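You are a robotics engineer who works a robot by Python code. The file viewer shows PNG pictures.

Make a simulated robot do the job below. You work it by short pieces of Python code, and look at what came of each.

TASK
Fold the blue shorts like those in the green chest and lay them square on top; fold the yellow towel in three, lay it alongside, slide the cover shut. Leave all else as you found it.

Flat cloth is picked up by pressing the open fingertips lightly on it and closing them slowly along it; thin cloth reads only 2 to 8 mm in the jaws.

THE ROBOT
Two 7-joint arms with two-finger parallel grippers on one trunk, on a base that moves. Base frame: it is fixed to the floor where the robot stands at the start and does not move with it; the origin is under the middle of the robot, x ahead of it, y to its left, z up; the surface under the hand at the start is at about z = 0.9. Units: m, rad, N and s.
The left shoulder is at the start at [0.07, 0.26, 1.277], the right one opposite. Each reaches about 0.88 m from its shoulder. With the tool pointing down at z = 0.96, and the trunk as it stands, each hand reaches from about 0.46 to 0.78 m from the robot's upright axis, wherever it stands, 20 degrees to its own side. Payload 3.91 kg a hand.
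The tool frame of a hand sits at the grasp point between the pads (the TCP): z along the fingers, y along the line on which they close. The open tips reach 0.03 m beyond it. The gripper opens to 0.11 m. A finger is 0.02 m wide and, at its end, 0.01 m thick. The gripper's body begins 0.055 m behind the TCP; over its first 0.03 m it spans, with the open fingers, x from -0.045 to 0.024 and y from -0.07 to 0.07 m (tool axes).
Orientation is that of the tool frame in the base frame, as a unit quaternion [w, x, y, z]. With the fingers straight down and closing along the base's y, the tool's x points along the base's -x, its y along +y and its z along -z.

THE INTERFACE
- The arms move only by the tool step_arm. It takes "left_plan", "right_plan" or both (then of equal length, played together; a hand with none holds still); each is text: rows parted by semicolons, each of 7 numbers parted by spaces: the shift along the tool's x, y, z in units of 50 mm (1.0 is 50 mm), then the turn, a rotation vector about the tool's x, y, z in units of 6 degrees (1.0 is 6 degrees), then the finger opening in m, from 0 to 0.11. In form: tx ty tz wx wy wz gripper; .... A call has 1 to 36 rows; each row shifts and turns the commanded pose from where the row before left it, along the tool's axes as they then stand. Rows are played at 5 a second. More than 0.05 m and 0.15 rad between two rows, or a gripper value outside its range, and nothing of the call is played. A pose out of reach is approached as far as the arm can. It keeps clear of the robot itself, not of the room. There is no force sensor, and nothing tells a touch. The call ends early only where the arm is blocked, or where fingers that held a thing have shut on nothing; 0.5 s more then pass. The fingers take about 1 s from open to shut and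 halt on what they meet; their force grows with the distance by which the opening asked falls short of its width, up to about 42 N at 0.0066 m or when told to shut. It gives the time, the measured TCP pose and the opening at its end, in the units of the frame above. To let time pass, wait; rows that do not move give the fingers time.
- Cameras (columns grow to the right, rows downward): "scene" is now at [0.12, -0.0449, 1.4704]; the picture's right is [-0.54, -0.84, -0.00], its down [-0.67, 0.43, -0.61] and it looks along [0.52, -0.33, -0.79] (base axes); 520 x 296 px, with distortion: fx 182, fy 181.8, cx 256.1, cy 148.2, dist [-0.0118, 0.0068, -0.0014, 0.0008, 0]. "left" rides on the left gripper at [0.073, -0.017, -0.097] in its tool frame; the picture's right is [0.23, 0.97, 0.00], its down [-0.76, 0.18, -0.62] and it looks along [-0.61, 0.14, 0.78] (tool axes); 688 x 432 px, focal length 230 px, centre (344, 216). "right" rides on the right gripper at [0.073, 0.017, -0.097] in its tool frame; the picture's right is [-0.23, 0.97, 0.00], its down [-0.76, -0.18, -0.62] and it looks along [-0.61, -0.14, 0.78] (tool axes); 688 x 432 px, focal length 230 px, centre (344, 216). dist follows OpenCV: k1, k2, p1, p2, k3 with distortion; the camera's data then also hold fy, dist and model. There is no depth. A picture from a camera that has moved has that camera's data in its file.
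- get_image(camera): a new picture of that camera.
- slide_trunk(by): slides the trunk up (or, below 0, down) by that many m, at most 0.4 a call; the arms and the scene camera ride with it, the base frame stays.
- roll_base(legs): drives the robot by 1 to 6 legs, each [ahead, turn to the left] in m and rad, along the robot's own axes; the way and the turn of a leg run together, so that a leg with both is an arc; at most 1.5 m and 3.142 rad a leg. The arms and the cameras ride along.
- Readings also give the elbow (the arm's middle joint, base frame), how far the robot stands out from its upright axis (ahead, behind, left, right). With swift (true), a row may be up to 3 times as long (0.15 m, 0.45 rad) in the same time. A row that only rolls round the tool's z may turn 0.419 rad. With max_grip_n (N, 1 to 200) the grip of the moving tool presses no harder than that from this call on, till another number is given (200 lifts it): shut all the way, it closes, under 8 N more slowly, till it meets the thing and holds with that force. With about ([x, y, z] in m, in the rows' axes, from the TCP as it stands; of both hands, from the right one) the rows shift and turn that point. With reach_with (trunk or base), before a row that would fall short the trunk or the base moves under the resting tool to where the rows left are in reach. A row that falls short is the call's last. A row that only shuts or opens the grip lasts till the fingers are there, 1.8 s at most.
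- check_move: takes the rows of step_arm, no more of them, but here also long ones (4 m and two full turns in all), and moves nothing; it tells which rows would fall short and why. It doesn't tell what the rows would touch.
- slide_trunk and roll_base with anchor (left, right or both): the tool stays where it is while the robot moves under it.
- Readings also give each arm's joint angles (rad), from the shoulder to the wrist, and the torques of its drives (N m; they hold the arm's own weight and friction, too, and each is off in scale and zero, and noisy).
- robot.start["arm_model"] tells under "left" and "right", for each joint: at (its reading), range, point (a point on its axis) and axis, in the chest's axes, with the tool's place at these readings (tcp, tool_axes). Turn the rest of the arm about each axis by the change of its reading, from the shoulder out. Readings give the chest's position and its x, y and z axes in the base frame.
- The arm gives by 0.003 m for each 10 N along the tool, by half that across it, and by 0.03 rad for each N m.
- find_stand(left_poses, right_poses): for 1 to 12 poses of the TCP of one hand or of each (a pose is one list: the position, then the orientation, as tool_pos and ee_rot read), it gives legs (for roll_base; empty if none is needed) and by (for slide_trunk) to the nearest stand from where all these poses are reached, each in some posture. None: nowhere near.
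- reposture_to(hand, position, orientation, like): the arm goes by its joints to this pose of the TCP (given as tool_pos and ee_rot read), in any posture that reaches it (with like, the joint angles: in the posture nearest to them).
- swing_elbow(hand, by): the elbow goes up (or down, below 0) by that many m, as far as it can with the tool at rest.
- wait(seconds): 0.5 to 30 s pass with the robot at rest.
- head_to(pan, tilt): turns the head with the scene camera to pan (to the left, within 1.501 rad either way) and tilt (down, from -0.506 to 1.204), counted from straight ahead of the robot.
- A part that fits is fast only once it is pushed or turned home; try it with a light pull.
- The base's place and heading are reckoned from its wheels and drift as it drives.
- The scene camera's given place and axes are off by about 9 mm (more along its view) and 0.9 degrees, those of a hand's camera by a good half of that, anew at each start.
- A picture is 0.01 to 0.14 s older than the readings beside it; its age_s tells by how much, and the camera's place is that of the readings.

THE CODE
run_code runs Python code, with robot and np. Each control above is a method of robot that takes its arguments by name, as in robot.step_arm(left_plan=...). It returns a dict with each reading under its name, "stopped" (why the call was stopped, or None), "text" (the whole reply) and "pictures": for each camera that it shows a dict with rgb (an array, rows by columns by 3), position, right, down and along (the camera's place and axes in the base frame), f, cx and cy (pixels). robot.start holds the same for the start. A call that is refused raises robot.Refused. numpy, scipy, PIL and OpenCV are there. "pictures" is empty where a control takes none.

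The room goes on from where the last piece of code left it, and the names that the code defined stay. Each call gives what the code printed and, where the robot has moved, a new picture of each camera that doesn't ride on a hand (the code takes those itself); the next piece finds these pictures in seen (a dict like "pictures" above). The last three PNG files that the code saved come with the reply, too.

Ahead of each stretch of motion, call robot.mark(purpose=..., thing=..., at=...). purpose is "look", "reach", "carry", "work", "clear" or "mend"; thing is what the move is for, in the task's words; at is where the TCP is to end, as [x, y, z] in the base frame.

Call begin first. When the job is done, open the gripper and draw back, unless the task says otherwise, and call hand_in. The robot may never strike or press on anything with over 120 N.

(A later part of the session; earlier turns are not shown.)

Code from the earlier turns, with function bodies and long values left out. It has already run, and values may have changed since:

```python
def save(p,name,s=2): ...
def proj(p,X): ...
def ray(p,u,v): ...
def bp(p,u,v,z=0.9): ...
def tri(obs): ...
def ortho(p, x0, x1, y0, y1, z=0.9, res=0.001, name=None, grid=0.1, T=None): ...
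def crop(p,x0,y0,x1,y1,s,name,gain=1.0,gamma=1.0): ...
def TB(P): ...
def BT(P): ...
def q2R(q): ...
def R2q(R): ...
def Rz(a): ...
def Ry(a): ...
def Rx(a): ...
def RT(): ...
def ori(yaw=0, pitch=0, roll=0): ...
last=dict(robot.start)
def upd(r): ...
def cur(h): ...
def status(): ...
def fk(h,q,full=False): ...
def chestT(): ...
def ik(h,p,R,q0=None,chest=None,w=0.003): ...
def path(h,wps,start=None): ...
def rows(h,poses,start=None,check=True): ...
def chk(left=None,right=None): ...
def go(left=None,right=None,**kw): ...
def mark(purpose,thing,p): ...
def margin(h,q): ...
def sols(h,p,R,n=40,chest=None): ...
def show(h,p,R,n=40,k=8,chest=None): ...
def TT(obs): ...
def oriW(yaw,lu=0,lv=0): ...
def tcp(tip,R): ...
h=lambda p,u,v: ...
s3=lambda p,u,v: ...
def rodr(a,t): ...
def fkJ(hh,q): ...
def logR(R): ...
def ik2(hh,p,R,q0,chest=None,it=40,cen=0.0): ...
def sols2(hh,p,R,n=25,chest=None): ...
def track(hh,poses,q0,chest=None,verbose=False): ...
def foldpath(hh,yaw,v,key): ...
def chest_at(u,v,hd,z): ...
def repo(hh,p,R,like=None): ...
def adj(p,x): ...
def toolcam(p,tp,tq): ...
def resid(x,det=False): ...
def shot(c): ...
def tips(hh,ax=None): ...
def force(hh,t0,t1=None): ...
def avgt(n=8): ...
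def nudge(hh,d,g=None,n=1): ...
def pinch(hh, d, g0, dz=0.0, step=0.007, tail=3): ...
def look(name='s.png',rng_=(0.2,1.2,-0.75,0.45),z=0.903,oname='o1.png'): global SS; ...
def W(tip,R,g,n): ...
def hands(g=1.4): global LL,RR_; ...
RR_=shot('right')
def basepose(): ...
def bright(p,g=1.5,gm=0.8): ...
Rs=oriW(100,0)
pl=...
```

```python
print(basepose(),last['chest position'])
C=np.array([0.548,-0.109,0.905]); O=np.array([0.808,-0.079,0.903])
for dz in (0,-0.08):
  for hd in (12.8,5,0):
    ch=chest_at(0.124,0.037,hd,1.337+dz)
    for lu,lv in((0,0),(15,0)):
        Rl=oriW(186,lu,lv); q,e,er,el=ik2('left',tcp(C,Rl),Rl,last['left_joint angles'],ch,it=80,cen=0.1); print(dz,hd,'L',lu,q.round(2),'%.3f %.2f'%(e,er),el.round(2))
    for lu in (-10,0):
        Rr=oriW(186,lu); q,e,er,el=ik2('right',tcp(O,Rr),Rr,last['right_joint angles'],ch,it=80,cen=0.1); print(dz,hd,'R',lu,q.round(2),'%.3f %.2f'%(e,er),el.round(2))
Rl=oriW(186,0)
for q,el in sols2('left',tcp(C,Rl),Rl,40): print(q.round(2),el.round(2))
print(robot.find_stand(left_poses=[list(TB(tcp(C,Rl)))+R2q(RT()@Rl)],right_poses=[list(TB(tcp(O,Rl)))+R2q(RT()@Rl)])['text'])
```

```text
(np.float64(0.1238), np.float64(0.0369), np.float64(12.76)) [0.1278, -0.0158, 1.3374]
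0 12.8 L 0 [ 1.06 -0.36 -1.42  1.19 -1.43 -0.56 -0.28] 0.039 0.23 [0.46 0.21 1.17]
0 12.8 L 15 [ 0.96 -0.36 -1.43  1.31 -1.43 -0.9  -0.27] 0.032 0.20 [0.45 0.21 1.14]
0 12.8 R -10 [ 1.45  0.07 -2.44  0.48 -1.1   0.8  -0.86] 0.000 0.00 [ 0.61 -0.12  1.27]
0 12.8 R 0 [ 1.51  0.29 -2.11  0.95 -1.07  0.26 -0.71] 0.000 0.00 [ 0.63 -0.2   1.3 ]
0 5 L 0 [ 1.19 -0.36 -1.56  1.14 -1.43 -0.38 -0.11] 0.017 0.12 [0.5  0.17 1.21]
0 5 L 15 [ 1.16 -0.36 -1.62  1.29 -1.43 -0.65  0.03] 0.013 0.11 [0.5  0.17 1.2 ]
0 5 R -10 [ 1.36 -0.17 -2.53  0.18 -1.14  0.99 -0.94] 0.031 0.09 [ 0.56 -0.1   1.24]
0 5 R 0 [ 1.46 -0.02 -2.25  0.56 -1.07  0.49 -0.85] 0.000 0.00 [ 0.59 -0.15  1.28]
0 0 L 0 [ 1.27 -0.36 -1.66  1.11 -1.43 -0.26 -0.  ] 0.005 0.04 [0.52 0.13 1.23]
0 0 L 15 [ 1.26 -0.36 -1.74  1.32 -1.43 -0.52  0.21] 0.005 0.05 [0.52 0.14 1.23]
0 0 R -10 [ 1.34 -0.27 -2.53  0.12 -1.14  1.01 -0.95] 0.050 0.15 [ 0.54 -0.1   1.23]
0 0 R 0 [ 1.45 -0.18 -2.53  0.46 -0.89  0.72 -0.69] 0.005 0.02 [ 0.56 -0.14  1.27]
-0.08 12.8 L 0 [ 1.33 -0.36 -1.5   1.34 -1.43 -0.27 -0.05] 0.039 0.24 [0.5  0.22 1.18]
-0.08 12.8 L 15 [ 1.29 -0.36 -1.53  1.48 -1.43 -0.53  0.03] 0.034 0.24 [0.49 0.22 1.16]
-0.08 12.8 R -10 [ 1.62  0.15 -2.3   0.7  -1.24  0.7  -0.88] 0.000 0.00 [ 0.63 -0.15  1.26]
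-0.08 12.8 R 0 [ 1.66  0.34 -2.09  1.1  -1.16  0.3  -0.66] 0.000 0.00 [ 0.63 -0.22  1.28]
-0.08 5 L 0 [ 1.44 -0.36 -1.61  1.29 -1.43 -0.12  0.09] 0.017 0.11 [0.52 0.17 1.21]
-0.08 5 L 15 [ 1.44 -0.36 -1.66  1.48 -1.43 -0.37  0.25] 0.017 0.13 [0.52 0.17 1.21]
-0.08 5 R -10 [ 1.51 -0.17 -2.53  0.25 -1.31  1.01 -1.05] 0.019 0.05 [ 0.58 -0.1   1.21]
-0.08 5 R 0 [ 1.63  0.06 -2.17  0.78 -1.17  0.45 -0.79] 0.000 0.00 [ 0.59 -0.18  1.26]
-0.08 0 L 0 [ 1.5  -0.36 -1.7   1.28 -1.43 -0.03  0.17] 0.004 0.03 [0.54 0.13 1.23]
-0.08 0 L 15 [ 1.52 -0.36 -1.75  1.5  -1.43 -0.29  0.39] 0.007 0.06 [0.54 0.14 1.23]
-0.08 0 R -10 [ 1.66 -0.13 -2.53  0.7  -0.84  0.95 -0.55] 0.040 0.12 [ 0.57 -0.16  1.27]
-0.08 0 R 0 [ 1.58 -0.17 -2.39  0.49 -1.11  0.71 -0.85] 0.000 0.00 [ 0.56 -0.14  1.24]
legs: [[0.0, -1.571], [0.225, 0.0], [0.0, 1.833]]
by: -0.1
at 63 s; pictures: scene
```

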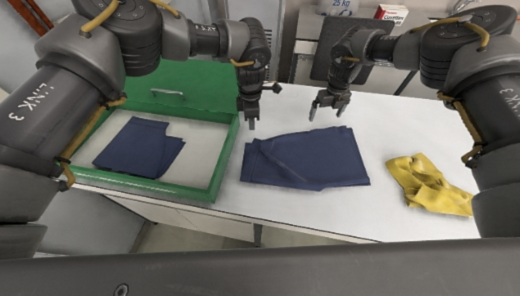

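```python
for dz in (-0.04,-0.10,-0.16):
  for hd in (3,1,-1,-3):
    ch=chest_at(0.124,0.037,hd,1.337+dz); out=[]
    for lu in (0,8):
        Rl=oriW(186,lu); q,e,er,el=ik2('left',tcp(C,Rl),Rl,[1.5,-0.3,-1.7,1.3,-1.4,0,0.2],ch,it=80,cen=0.1); out.append('L%d e%.3f %.2f m%.2f'%(lu,e,er,margin('left',q)))
    for lu in (-4,0,8):
        Rr=oriW(186,lu); q,e,er,el=ik2('right',tcp(O,Rr),Rr,last['right_joint angles'],ch,it=80,cen=0.1); out.append('R%d e%.3f %.2f q4 %.2f'%(lu,e,er,q[3]))
    print(dz,hd,' | '.join(out))
```

```text
-0.04 3 L0 e0.012 0.08 m0.04 | L8 e0.011 0.08 m0.04 | R-4 e0.001 0.01 q4 0.43 | R0 e0.000 0.00 q4 0.57 | R8 e0.000 0.00 q4 0.93
-0.04 1 L0 e0.007 0.05 m0.04 | L8 e0.007 0.05 m0.04 | R-4 e0.011 0.03 q4 0.58 | R0 e0.000 0.00 q4 0.46 | R8 e0.000 0.00 q4 0.85
-0.04 -1 L0 e0.002 0.02 m0.04 | L8 e0.003 0.02 m0.04 | R-4 e0.023 0.07 q4 0.67 | R0 e0.001 0.01 q4 0.40 | R8 e0.000 0.00 q4 0.75
-0.04 -3 L0 e0.000 0.00 m0.05 | L8 e0.000 0.00 m0.04 | R-4 e0.033 0.11 q4 0.76 | R0 e0.012 0.03 q4 0.57 | R8 e0.000 0.00 q4 0.64
-0.1 3 L0 e0.011 0.08 m0.04 | L8 e0.012 0.08 m0.04 | R-4 e0.000 0.00 q4 0.52 | R0 e0.000 0.00 q4 0.70 | R8 e0.000 0.00 q4 1.02
-0.1 1 L0 e0.006 0.04 m0.04 | L8 e0.007 0.05 m0.04 | R-4 e0.002 0.01 q4 0.48 | R0 e0.000 0.00 q4 0.58 | R8 e0.000 0.00 q4 0.95
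-0.1 -1 L0 e0.001 0.01 m0.04 | L8 e0.003 0.02 m0.04 | R-4 e0.013 0.04 q4 0.63 | R0 e0.000 0.00 q4 0.49 | R8 e0.000 0.00 q4 0.86
-0.1 -3 L0 e0.000 0.00 m0.06 | L8 e0.000 0.00 m0.04 | R-4 e0.027 0.09 q4 0.79 | R0 e0.002 0.01 q4 0.45 | R8 e0.000 0.00 q4 0.76
-0.16 3 L0 e0.011 0.07 m0.04 | L8 e0.012 0.08 m0.04 | R-4 e0.000 0.00 q4 0.58 | R0 e0.000 0.00 q4 0.76 | R8 e0.000 0.00 q4 1.07
-0.16 1 L0 e0.006 0.04 m0.04 | L8 e0.007 0.05 m0.04 | R-4 e0.001 0.01 q4 0.53 | R0 e0.000 0.00 q4 0.65 | R8 e0.000 0.00 q4 0.99
-0.16 -1 L0 e0.001 0.00 m0.04 | L8 e0.002 0.01 m0.04 | R-4 e0.011 0.03 q4 0.66 | R0 e0.000 0.00 q4 0.55 | R8 e0.000 0.00 q4 0.91
-0.16 -3 L0 e0.000 0.00 m0.07 | L8 e0.000 0.00 m0.05 | R-4 e0.024 0.08 q4 0.83 | R0 e0.001 0.01 q4 0.50 | R8 e0.000 0.00 q4 0.82
at 63 s; pictures: none, as the robot has not moved
```

```python
Rs=oriW(186,0)
pr=path('right',[W((0.775,-0.125,0.93),oriW(189,0),0.055,4),W((0.768,-0.125,0.9068),Rs,0.05,3),W((0.767,-0.153,0.9068),Rs,0.05,5),W((0.772,-0.15,0.935),oriW(186,-3),0.05,2),W((0.80,-0.085,0.975),oriW(186,-8),0.05,4)])
chk(right=pr+path('right',[W((0.80,-0.08,0.904),oriW(186,-14),0.05,4)],start=pr[-1]))
mark("mend","blue shorts, ridge in the top leg",pr[11][0])
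r=go(right=pr); look(); hands()
_=ortho(bright(RR_,1.8),0.55,0.90,-0.34,0.24,z=0.905,res=0.00045,name='r.png',T=TB,grid=0.05)
```

```text
right hand would fall short: row 22 (row 22: joint 3 at its end (1 is at the shoulder); short by 0.007 m and 0.017 rad; another posture of the arm reaches the last pose; with reach_with the robot looks for a place from which the rows are in reach)
right at [ 0.8047 -0.0864  1.0055] err [ 0.0005 -0.0014  0.0008] rot err 0.3 gap 0.0504 q [1.62, 0.25, -2.143, 0.85, -1.257, 0.504, -0.831]
t 67.2 stopped None chest z 1.3374
at 67 s; pictures: scene, o1.png, l.png, r.png
```

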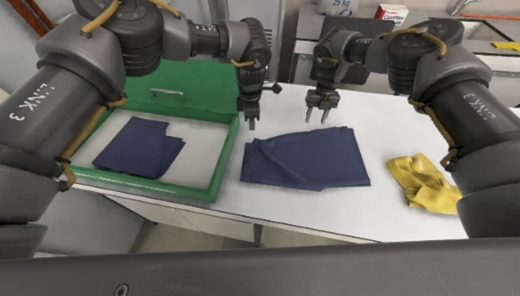

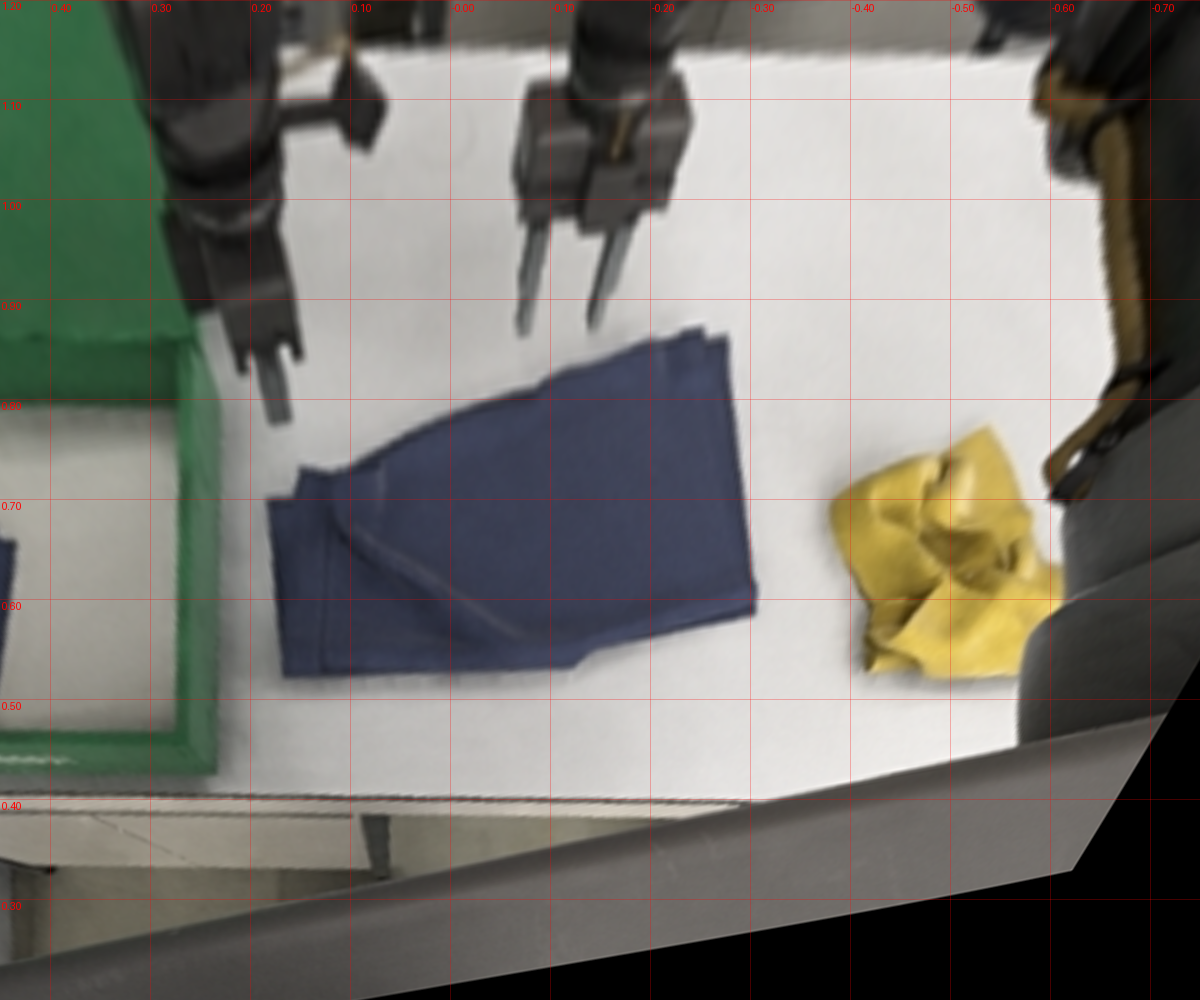

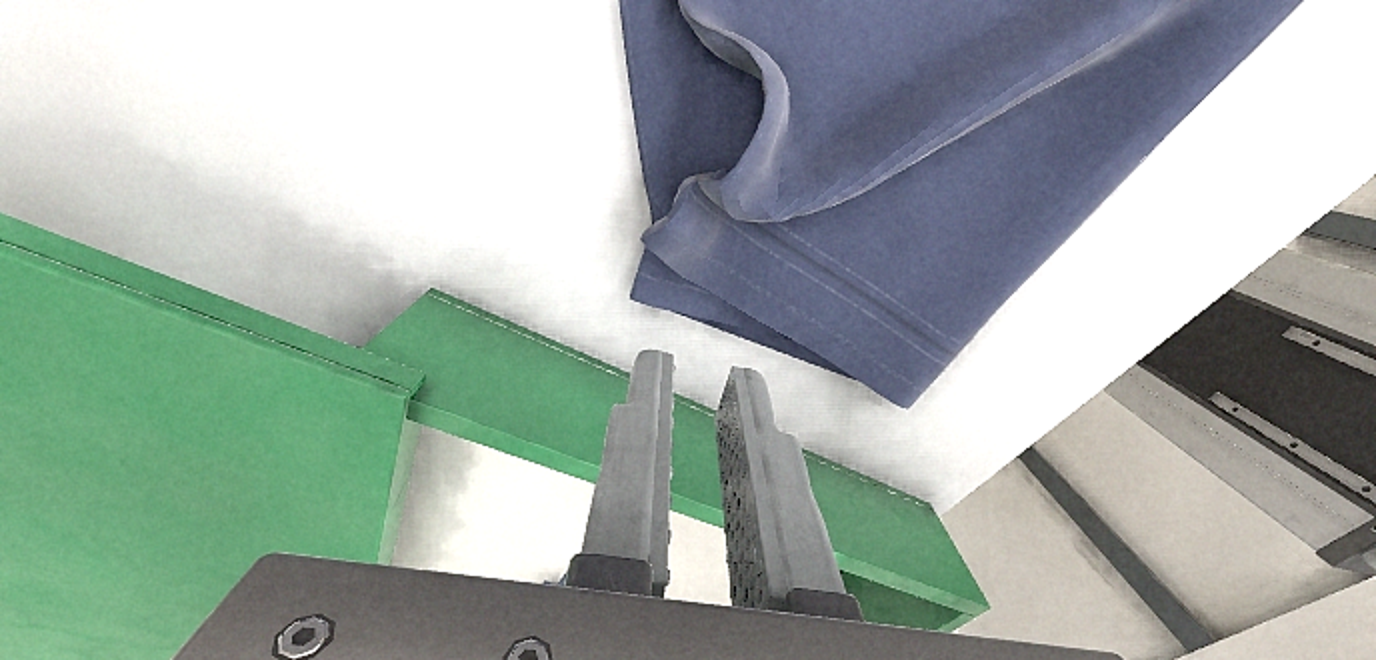

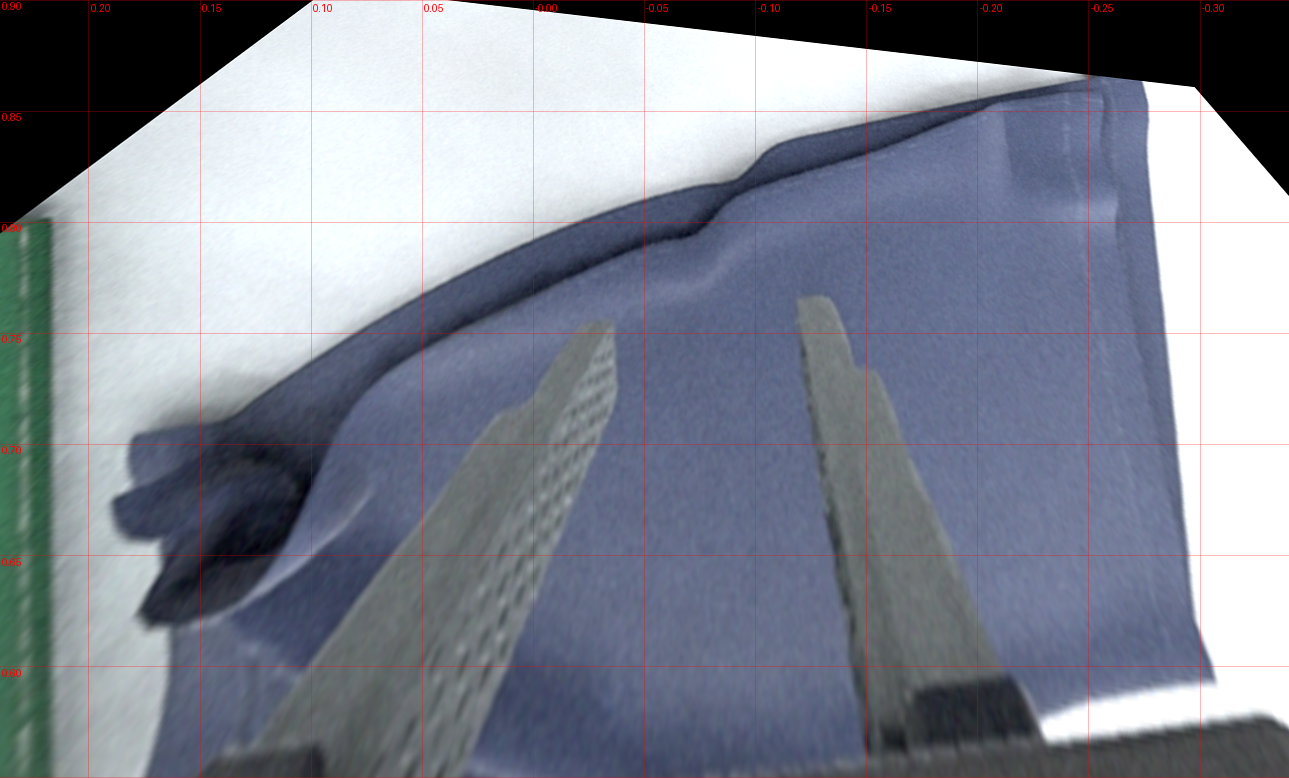

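```python
Ro=oriW(188,-10); O=np.array([0.801,-0.078,0.9025])
pr=path('right',[W(O+[0,0,0.015],Ro,0.056,3),W(O,Ro,0.056,3)])
chk(right=pr)
mark("reach","blue shorts, far end of the cross-fold line",pr[-1][0])
t0=last['right_joint torques']
r=go(right=pr); print(force('right',t0))
RR_=shot('right'); crop(RR_,160,40,520,290,4,'r.png',1.8,0.8)
```

```text
every row is in reach
right at [ 0.8066 -0.0766  0.9352] err [0.0004 0.0014 0.0032] rot err 0.3 gap 0.0564 q [1.456, 0.075, -2.377, 0.51, -1.141, 0.742, -0.913]
t 68.8 stopped None chest z 1.3375
[-4.   0.4  8.3]
at 69 s; pictures: scene, r.png
```

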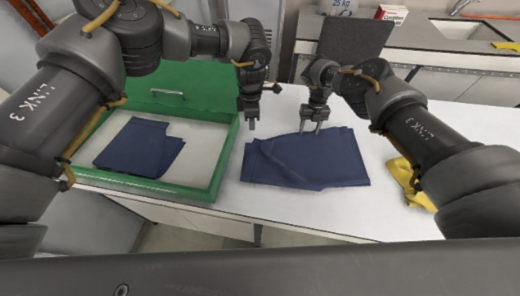

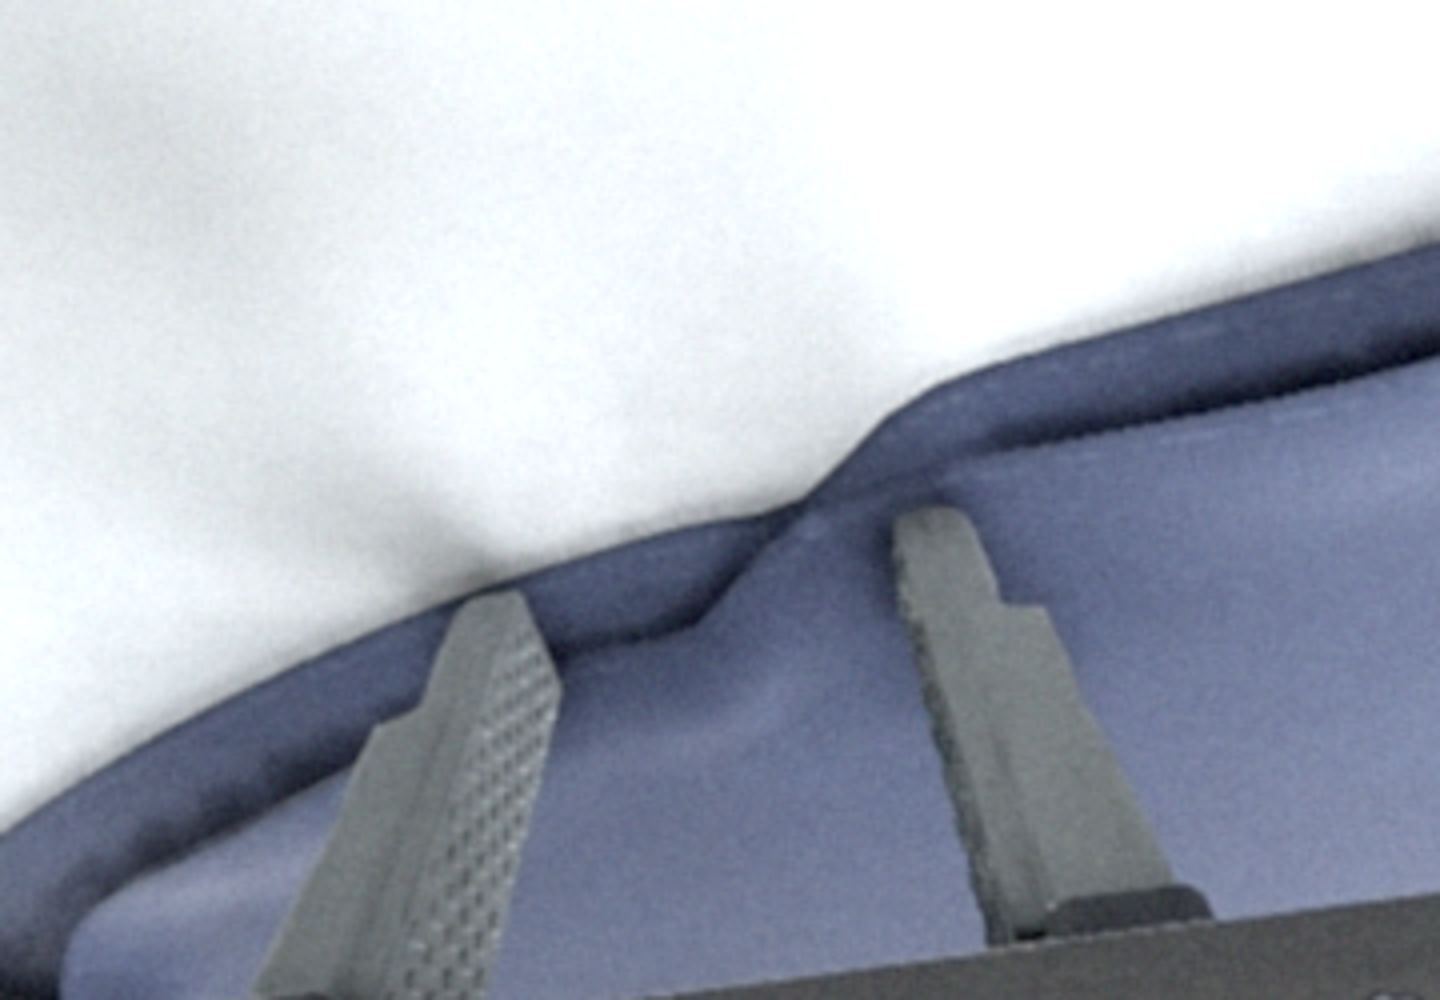

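```python
r=go(right=pinch('right',(0,0,0),0.056,0.0,step=0.006))
RR_=shot('right'); crop(RR_,160,40,520,290,4,'r.png',1.8,0.8); look()
```

```text
right at [ 0.8065 -0.0775  0.9348] err [-0.0001 -0.0009 -0.0004] rot err 0.4 gap 0.0021 q [1.456, 0.087, -2.347, 0.522, -1.147, 0.714, -0.922]
t 72.9 stopped None chest z 1.3374
at 73 s; pictures: scene, r.png, s.png, o1.png
```

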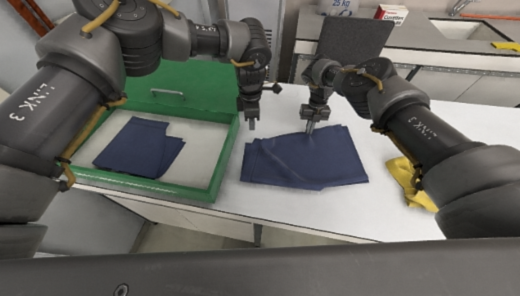

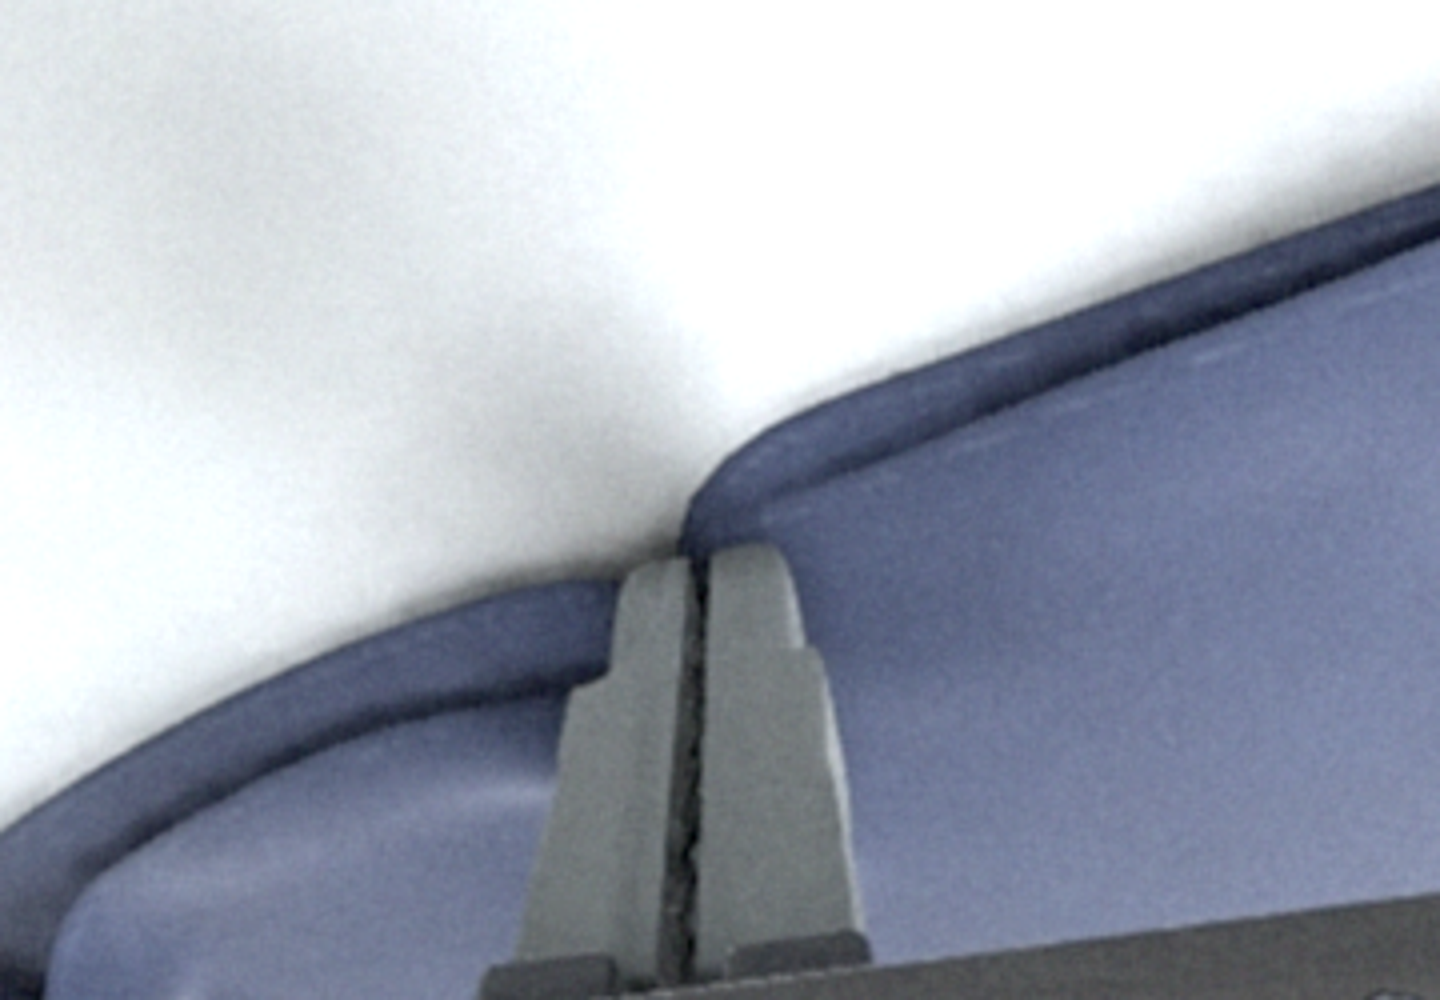

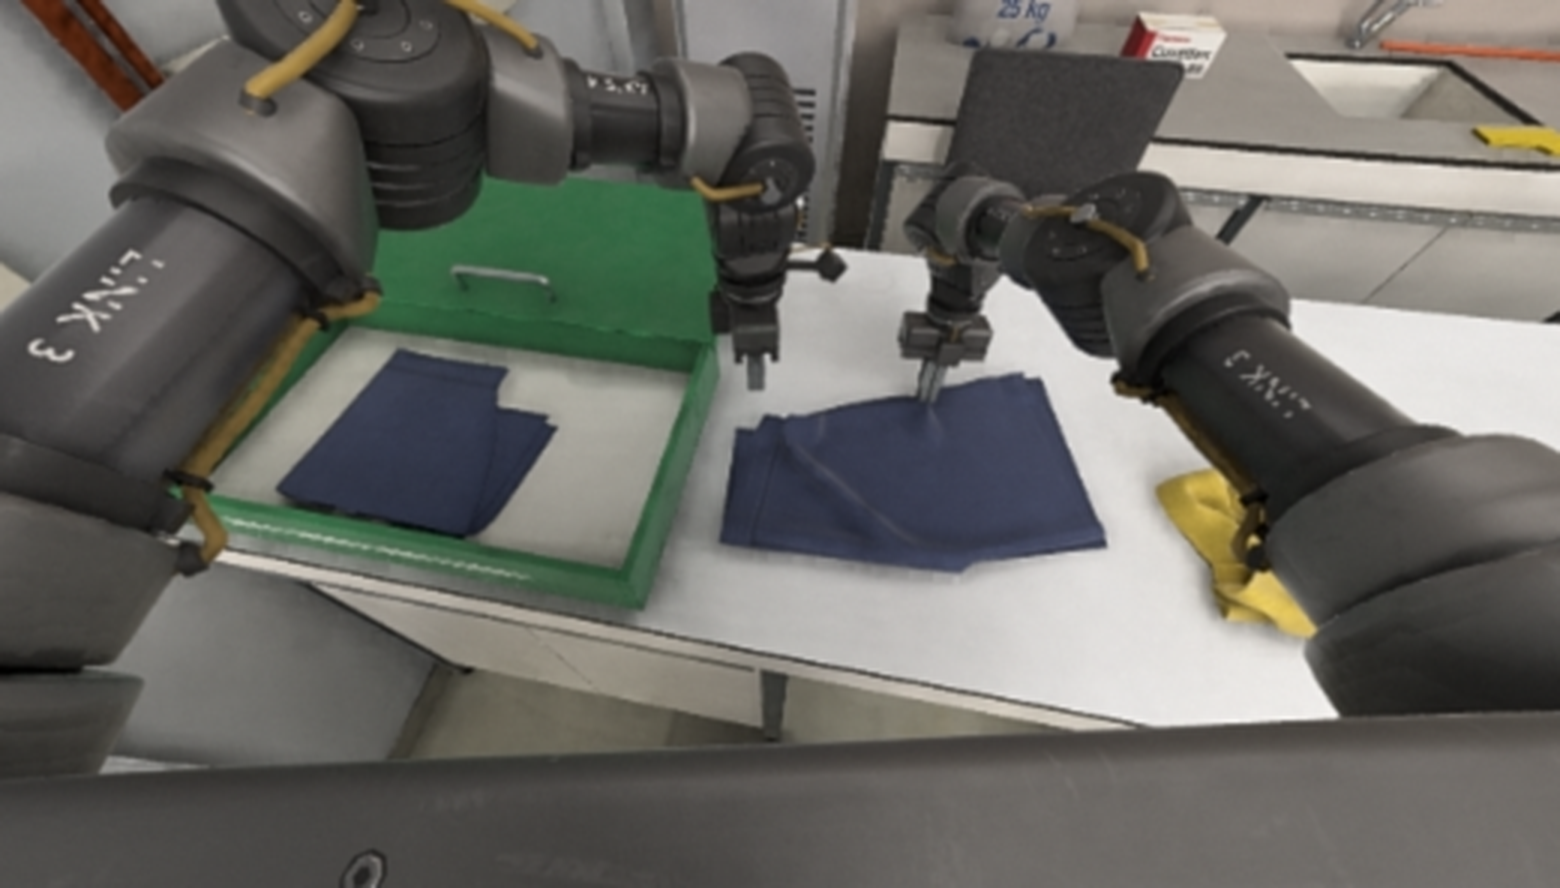

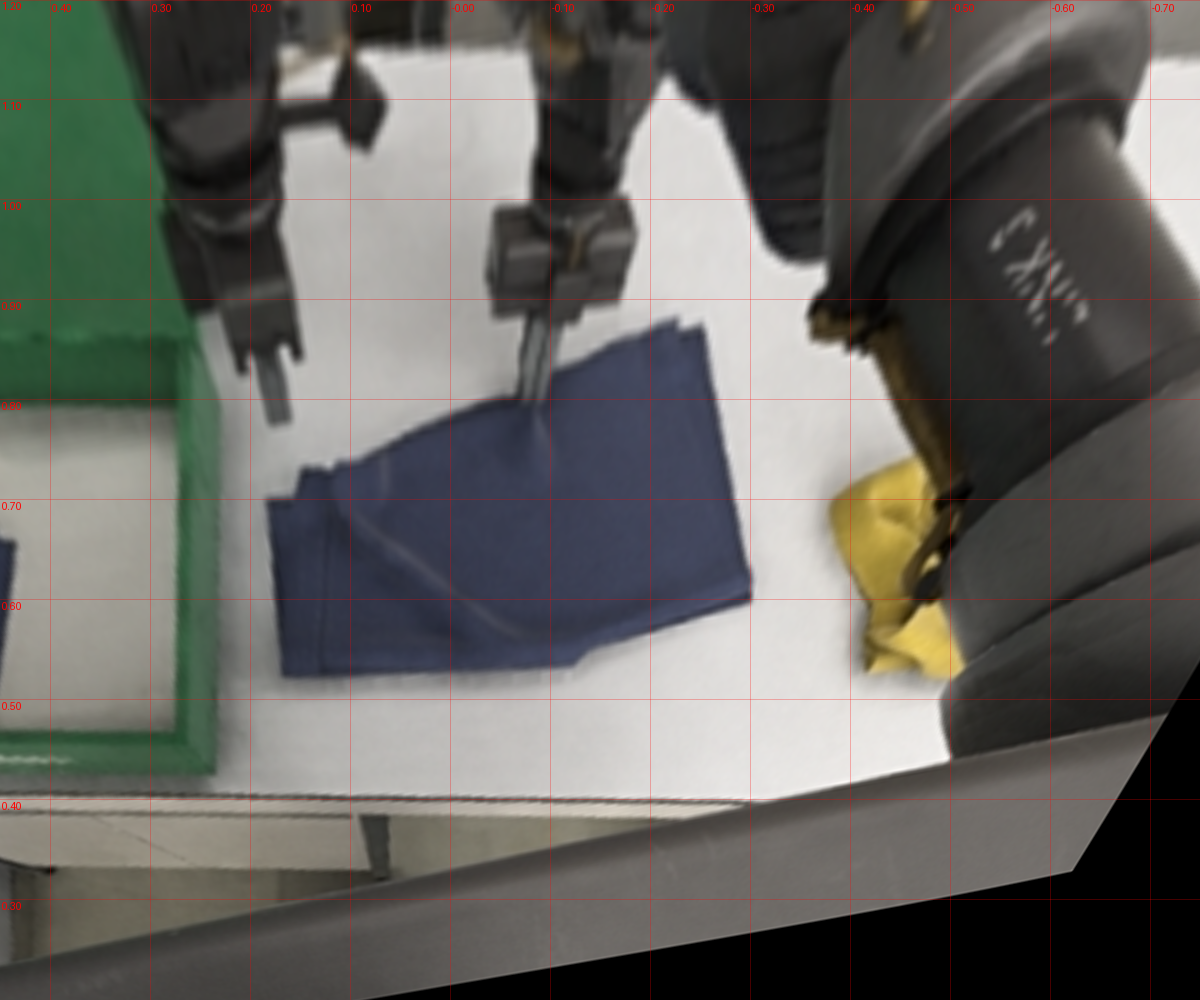

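```python
p,R=cur('right')
pr=[(p,R,g) for g in (0.014,0.024,0.034,0.044,0.052,0.056,0.056)]
pr+=path('right',[W((0.79,-0.078,0.925),oriW(188,-7),0.056,2),W((0.775,-0.07,0.975),oriW(190,0),0.056,3)],start=pr[-1])
mark("mend","blue shorts, far end of the cross-fold line",pr[-1][0])
r=go(right=pr); look()
RR_=shot('right'); _=ortho(bright(RR_,1.8),0.55,0.90,-0.34,0.24,z=0.905,res=0.00045,name='r.png',T=TB,grid=0.05)
```

```text
right at [ 0.7746 -0.0695  1.0025] err [-0.0004  0.0005 -0.0025] rot err 0.1 gap 0.0561 q [1.614, 0.393, -1.96, 1.251, -1.23, 0.152, -0.648]
t 81.4 stopped None chest z 1.3373
at 81 s; pictures: scene, s.png, o1.png, r.png
```

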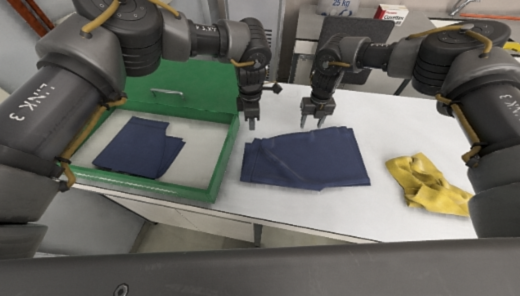

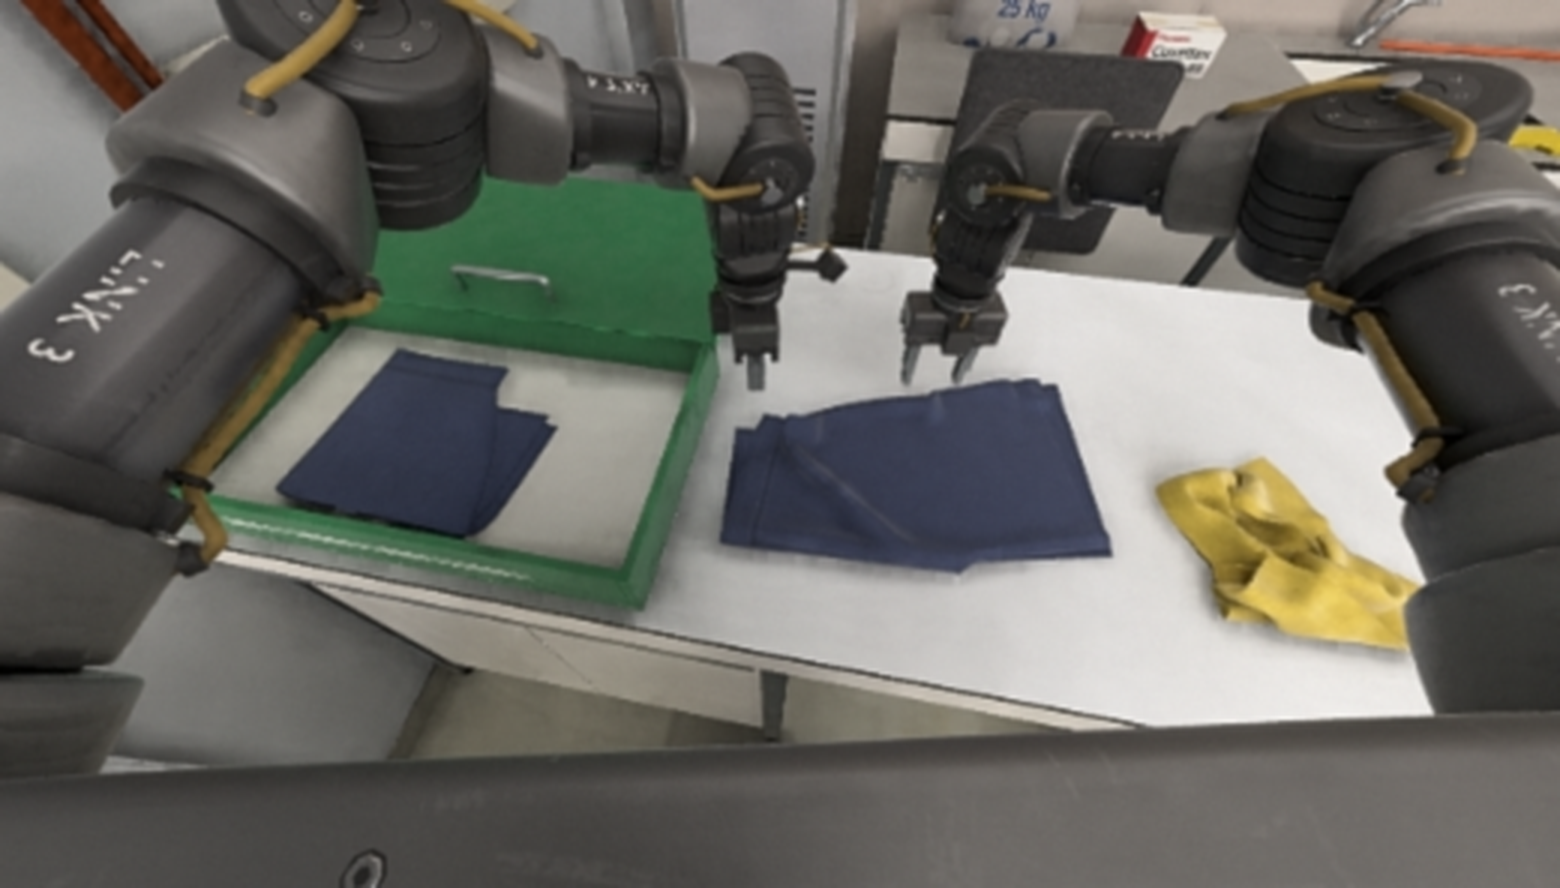

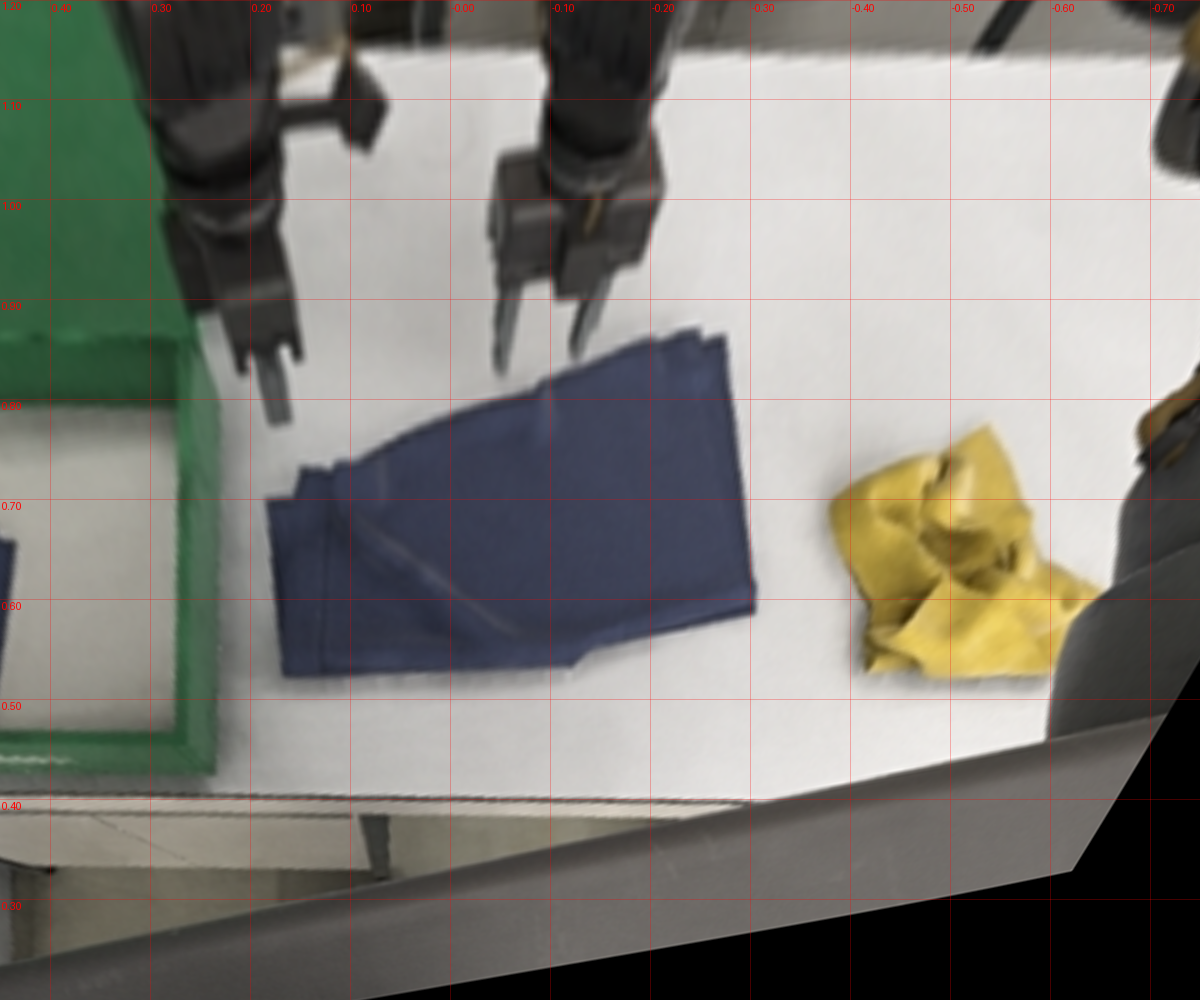

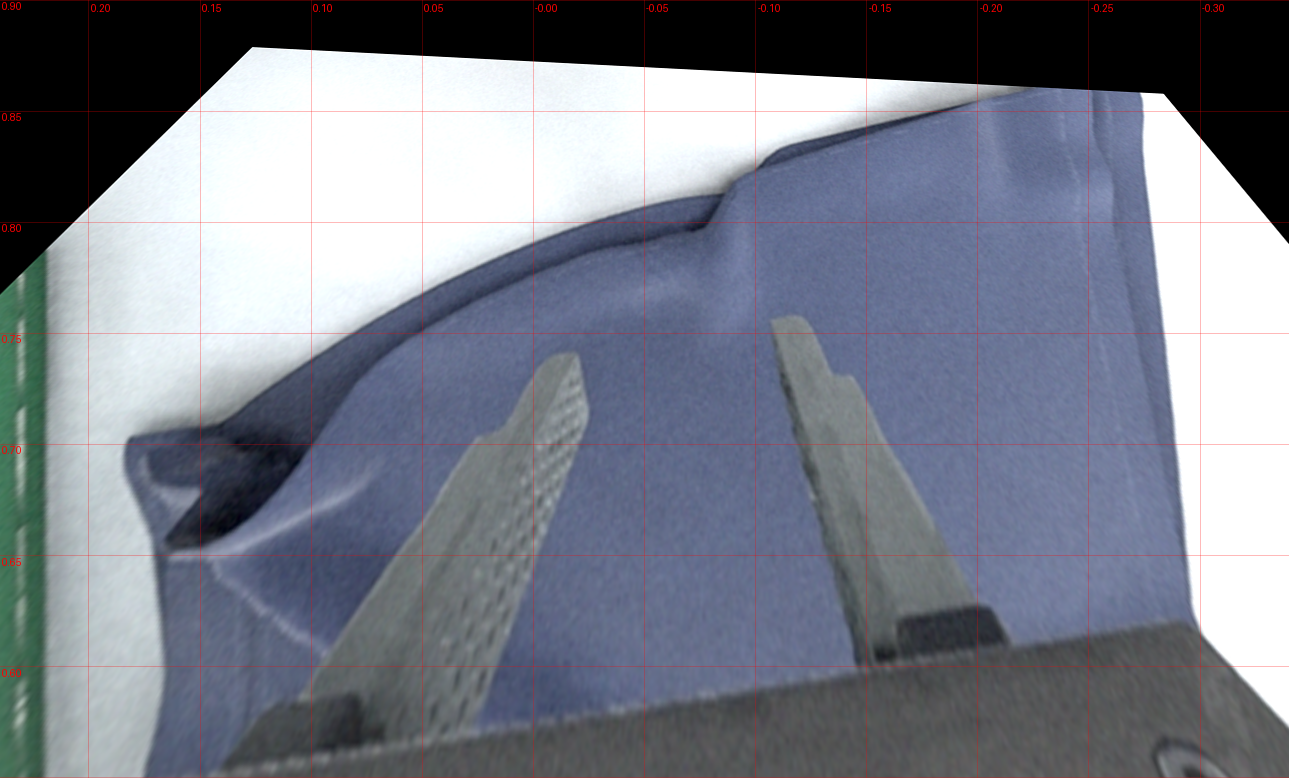

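```python
mark("reach","blue shorts, both ends of the cross-fold line",(0.78,-0.08,0.935))
r=upd(robot.roll_base(legs=[[0,-0.265]])); status(); print(basepose())
look()
C=np.array([0.556,-0.106,0.903]); O=np.array([0.776,-0.080,0.903])
Rl=oriW(187,0); Rr=oriW(187,0)
pl=path('left',[W((0.60,-0.05,1.0),oriW(140,0),0.04,7),W(C+[0,0,0.04],Rl,0.056,7),W(C,Rl,0.056,3)])
pr=path('right',[W((0.75,-0.19,0.97),oriW(180,0),0.056,7),W(O+[0,0,0.04],Rr,0.056,7),W(O,Rr,0.056,3)])
chk(left=pl,right=pr)
```

```text
left p [0.6906 0.0015 1.0606] z [-0.002 -0.006 -1.   ] y [-1.     0.005  0.002] gap 0.0156 q [1.765, -0.131, -2.03, 1.197, -1.175, 0.354, -1.751]
right p [ 0.725  -0.2353  1.0021] z [-0.004 -0.001 -1.   ] y [-0.089 -0.996  0.001] gap 0.0561 q [1.614, 0.391, -1.958, 1.25, -1.23, 0.155, -0.648]
t 83.2 stopped None base [0.1305, -0.0141, -0.45] chest [0.1274, -0.0171, 1.3374] out [0.71, 0.28, 0.32, 0.46]
(np.float64(0.1254), np.float64(0.0387), np.float64(-2.48))
right hand would fall short: row 13 (row 13: the arm would meet the other arm; short by 0.014 m and 0.017 rad; another posture of the arm reaches the last pose; with reach_with the robot looks for a place from which the rows are in reach)
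at 83 s; pictures: scene, s.png, o1.png
```

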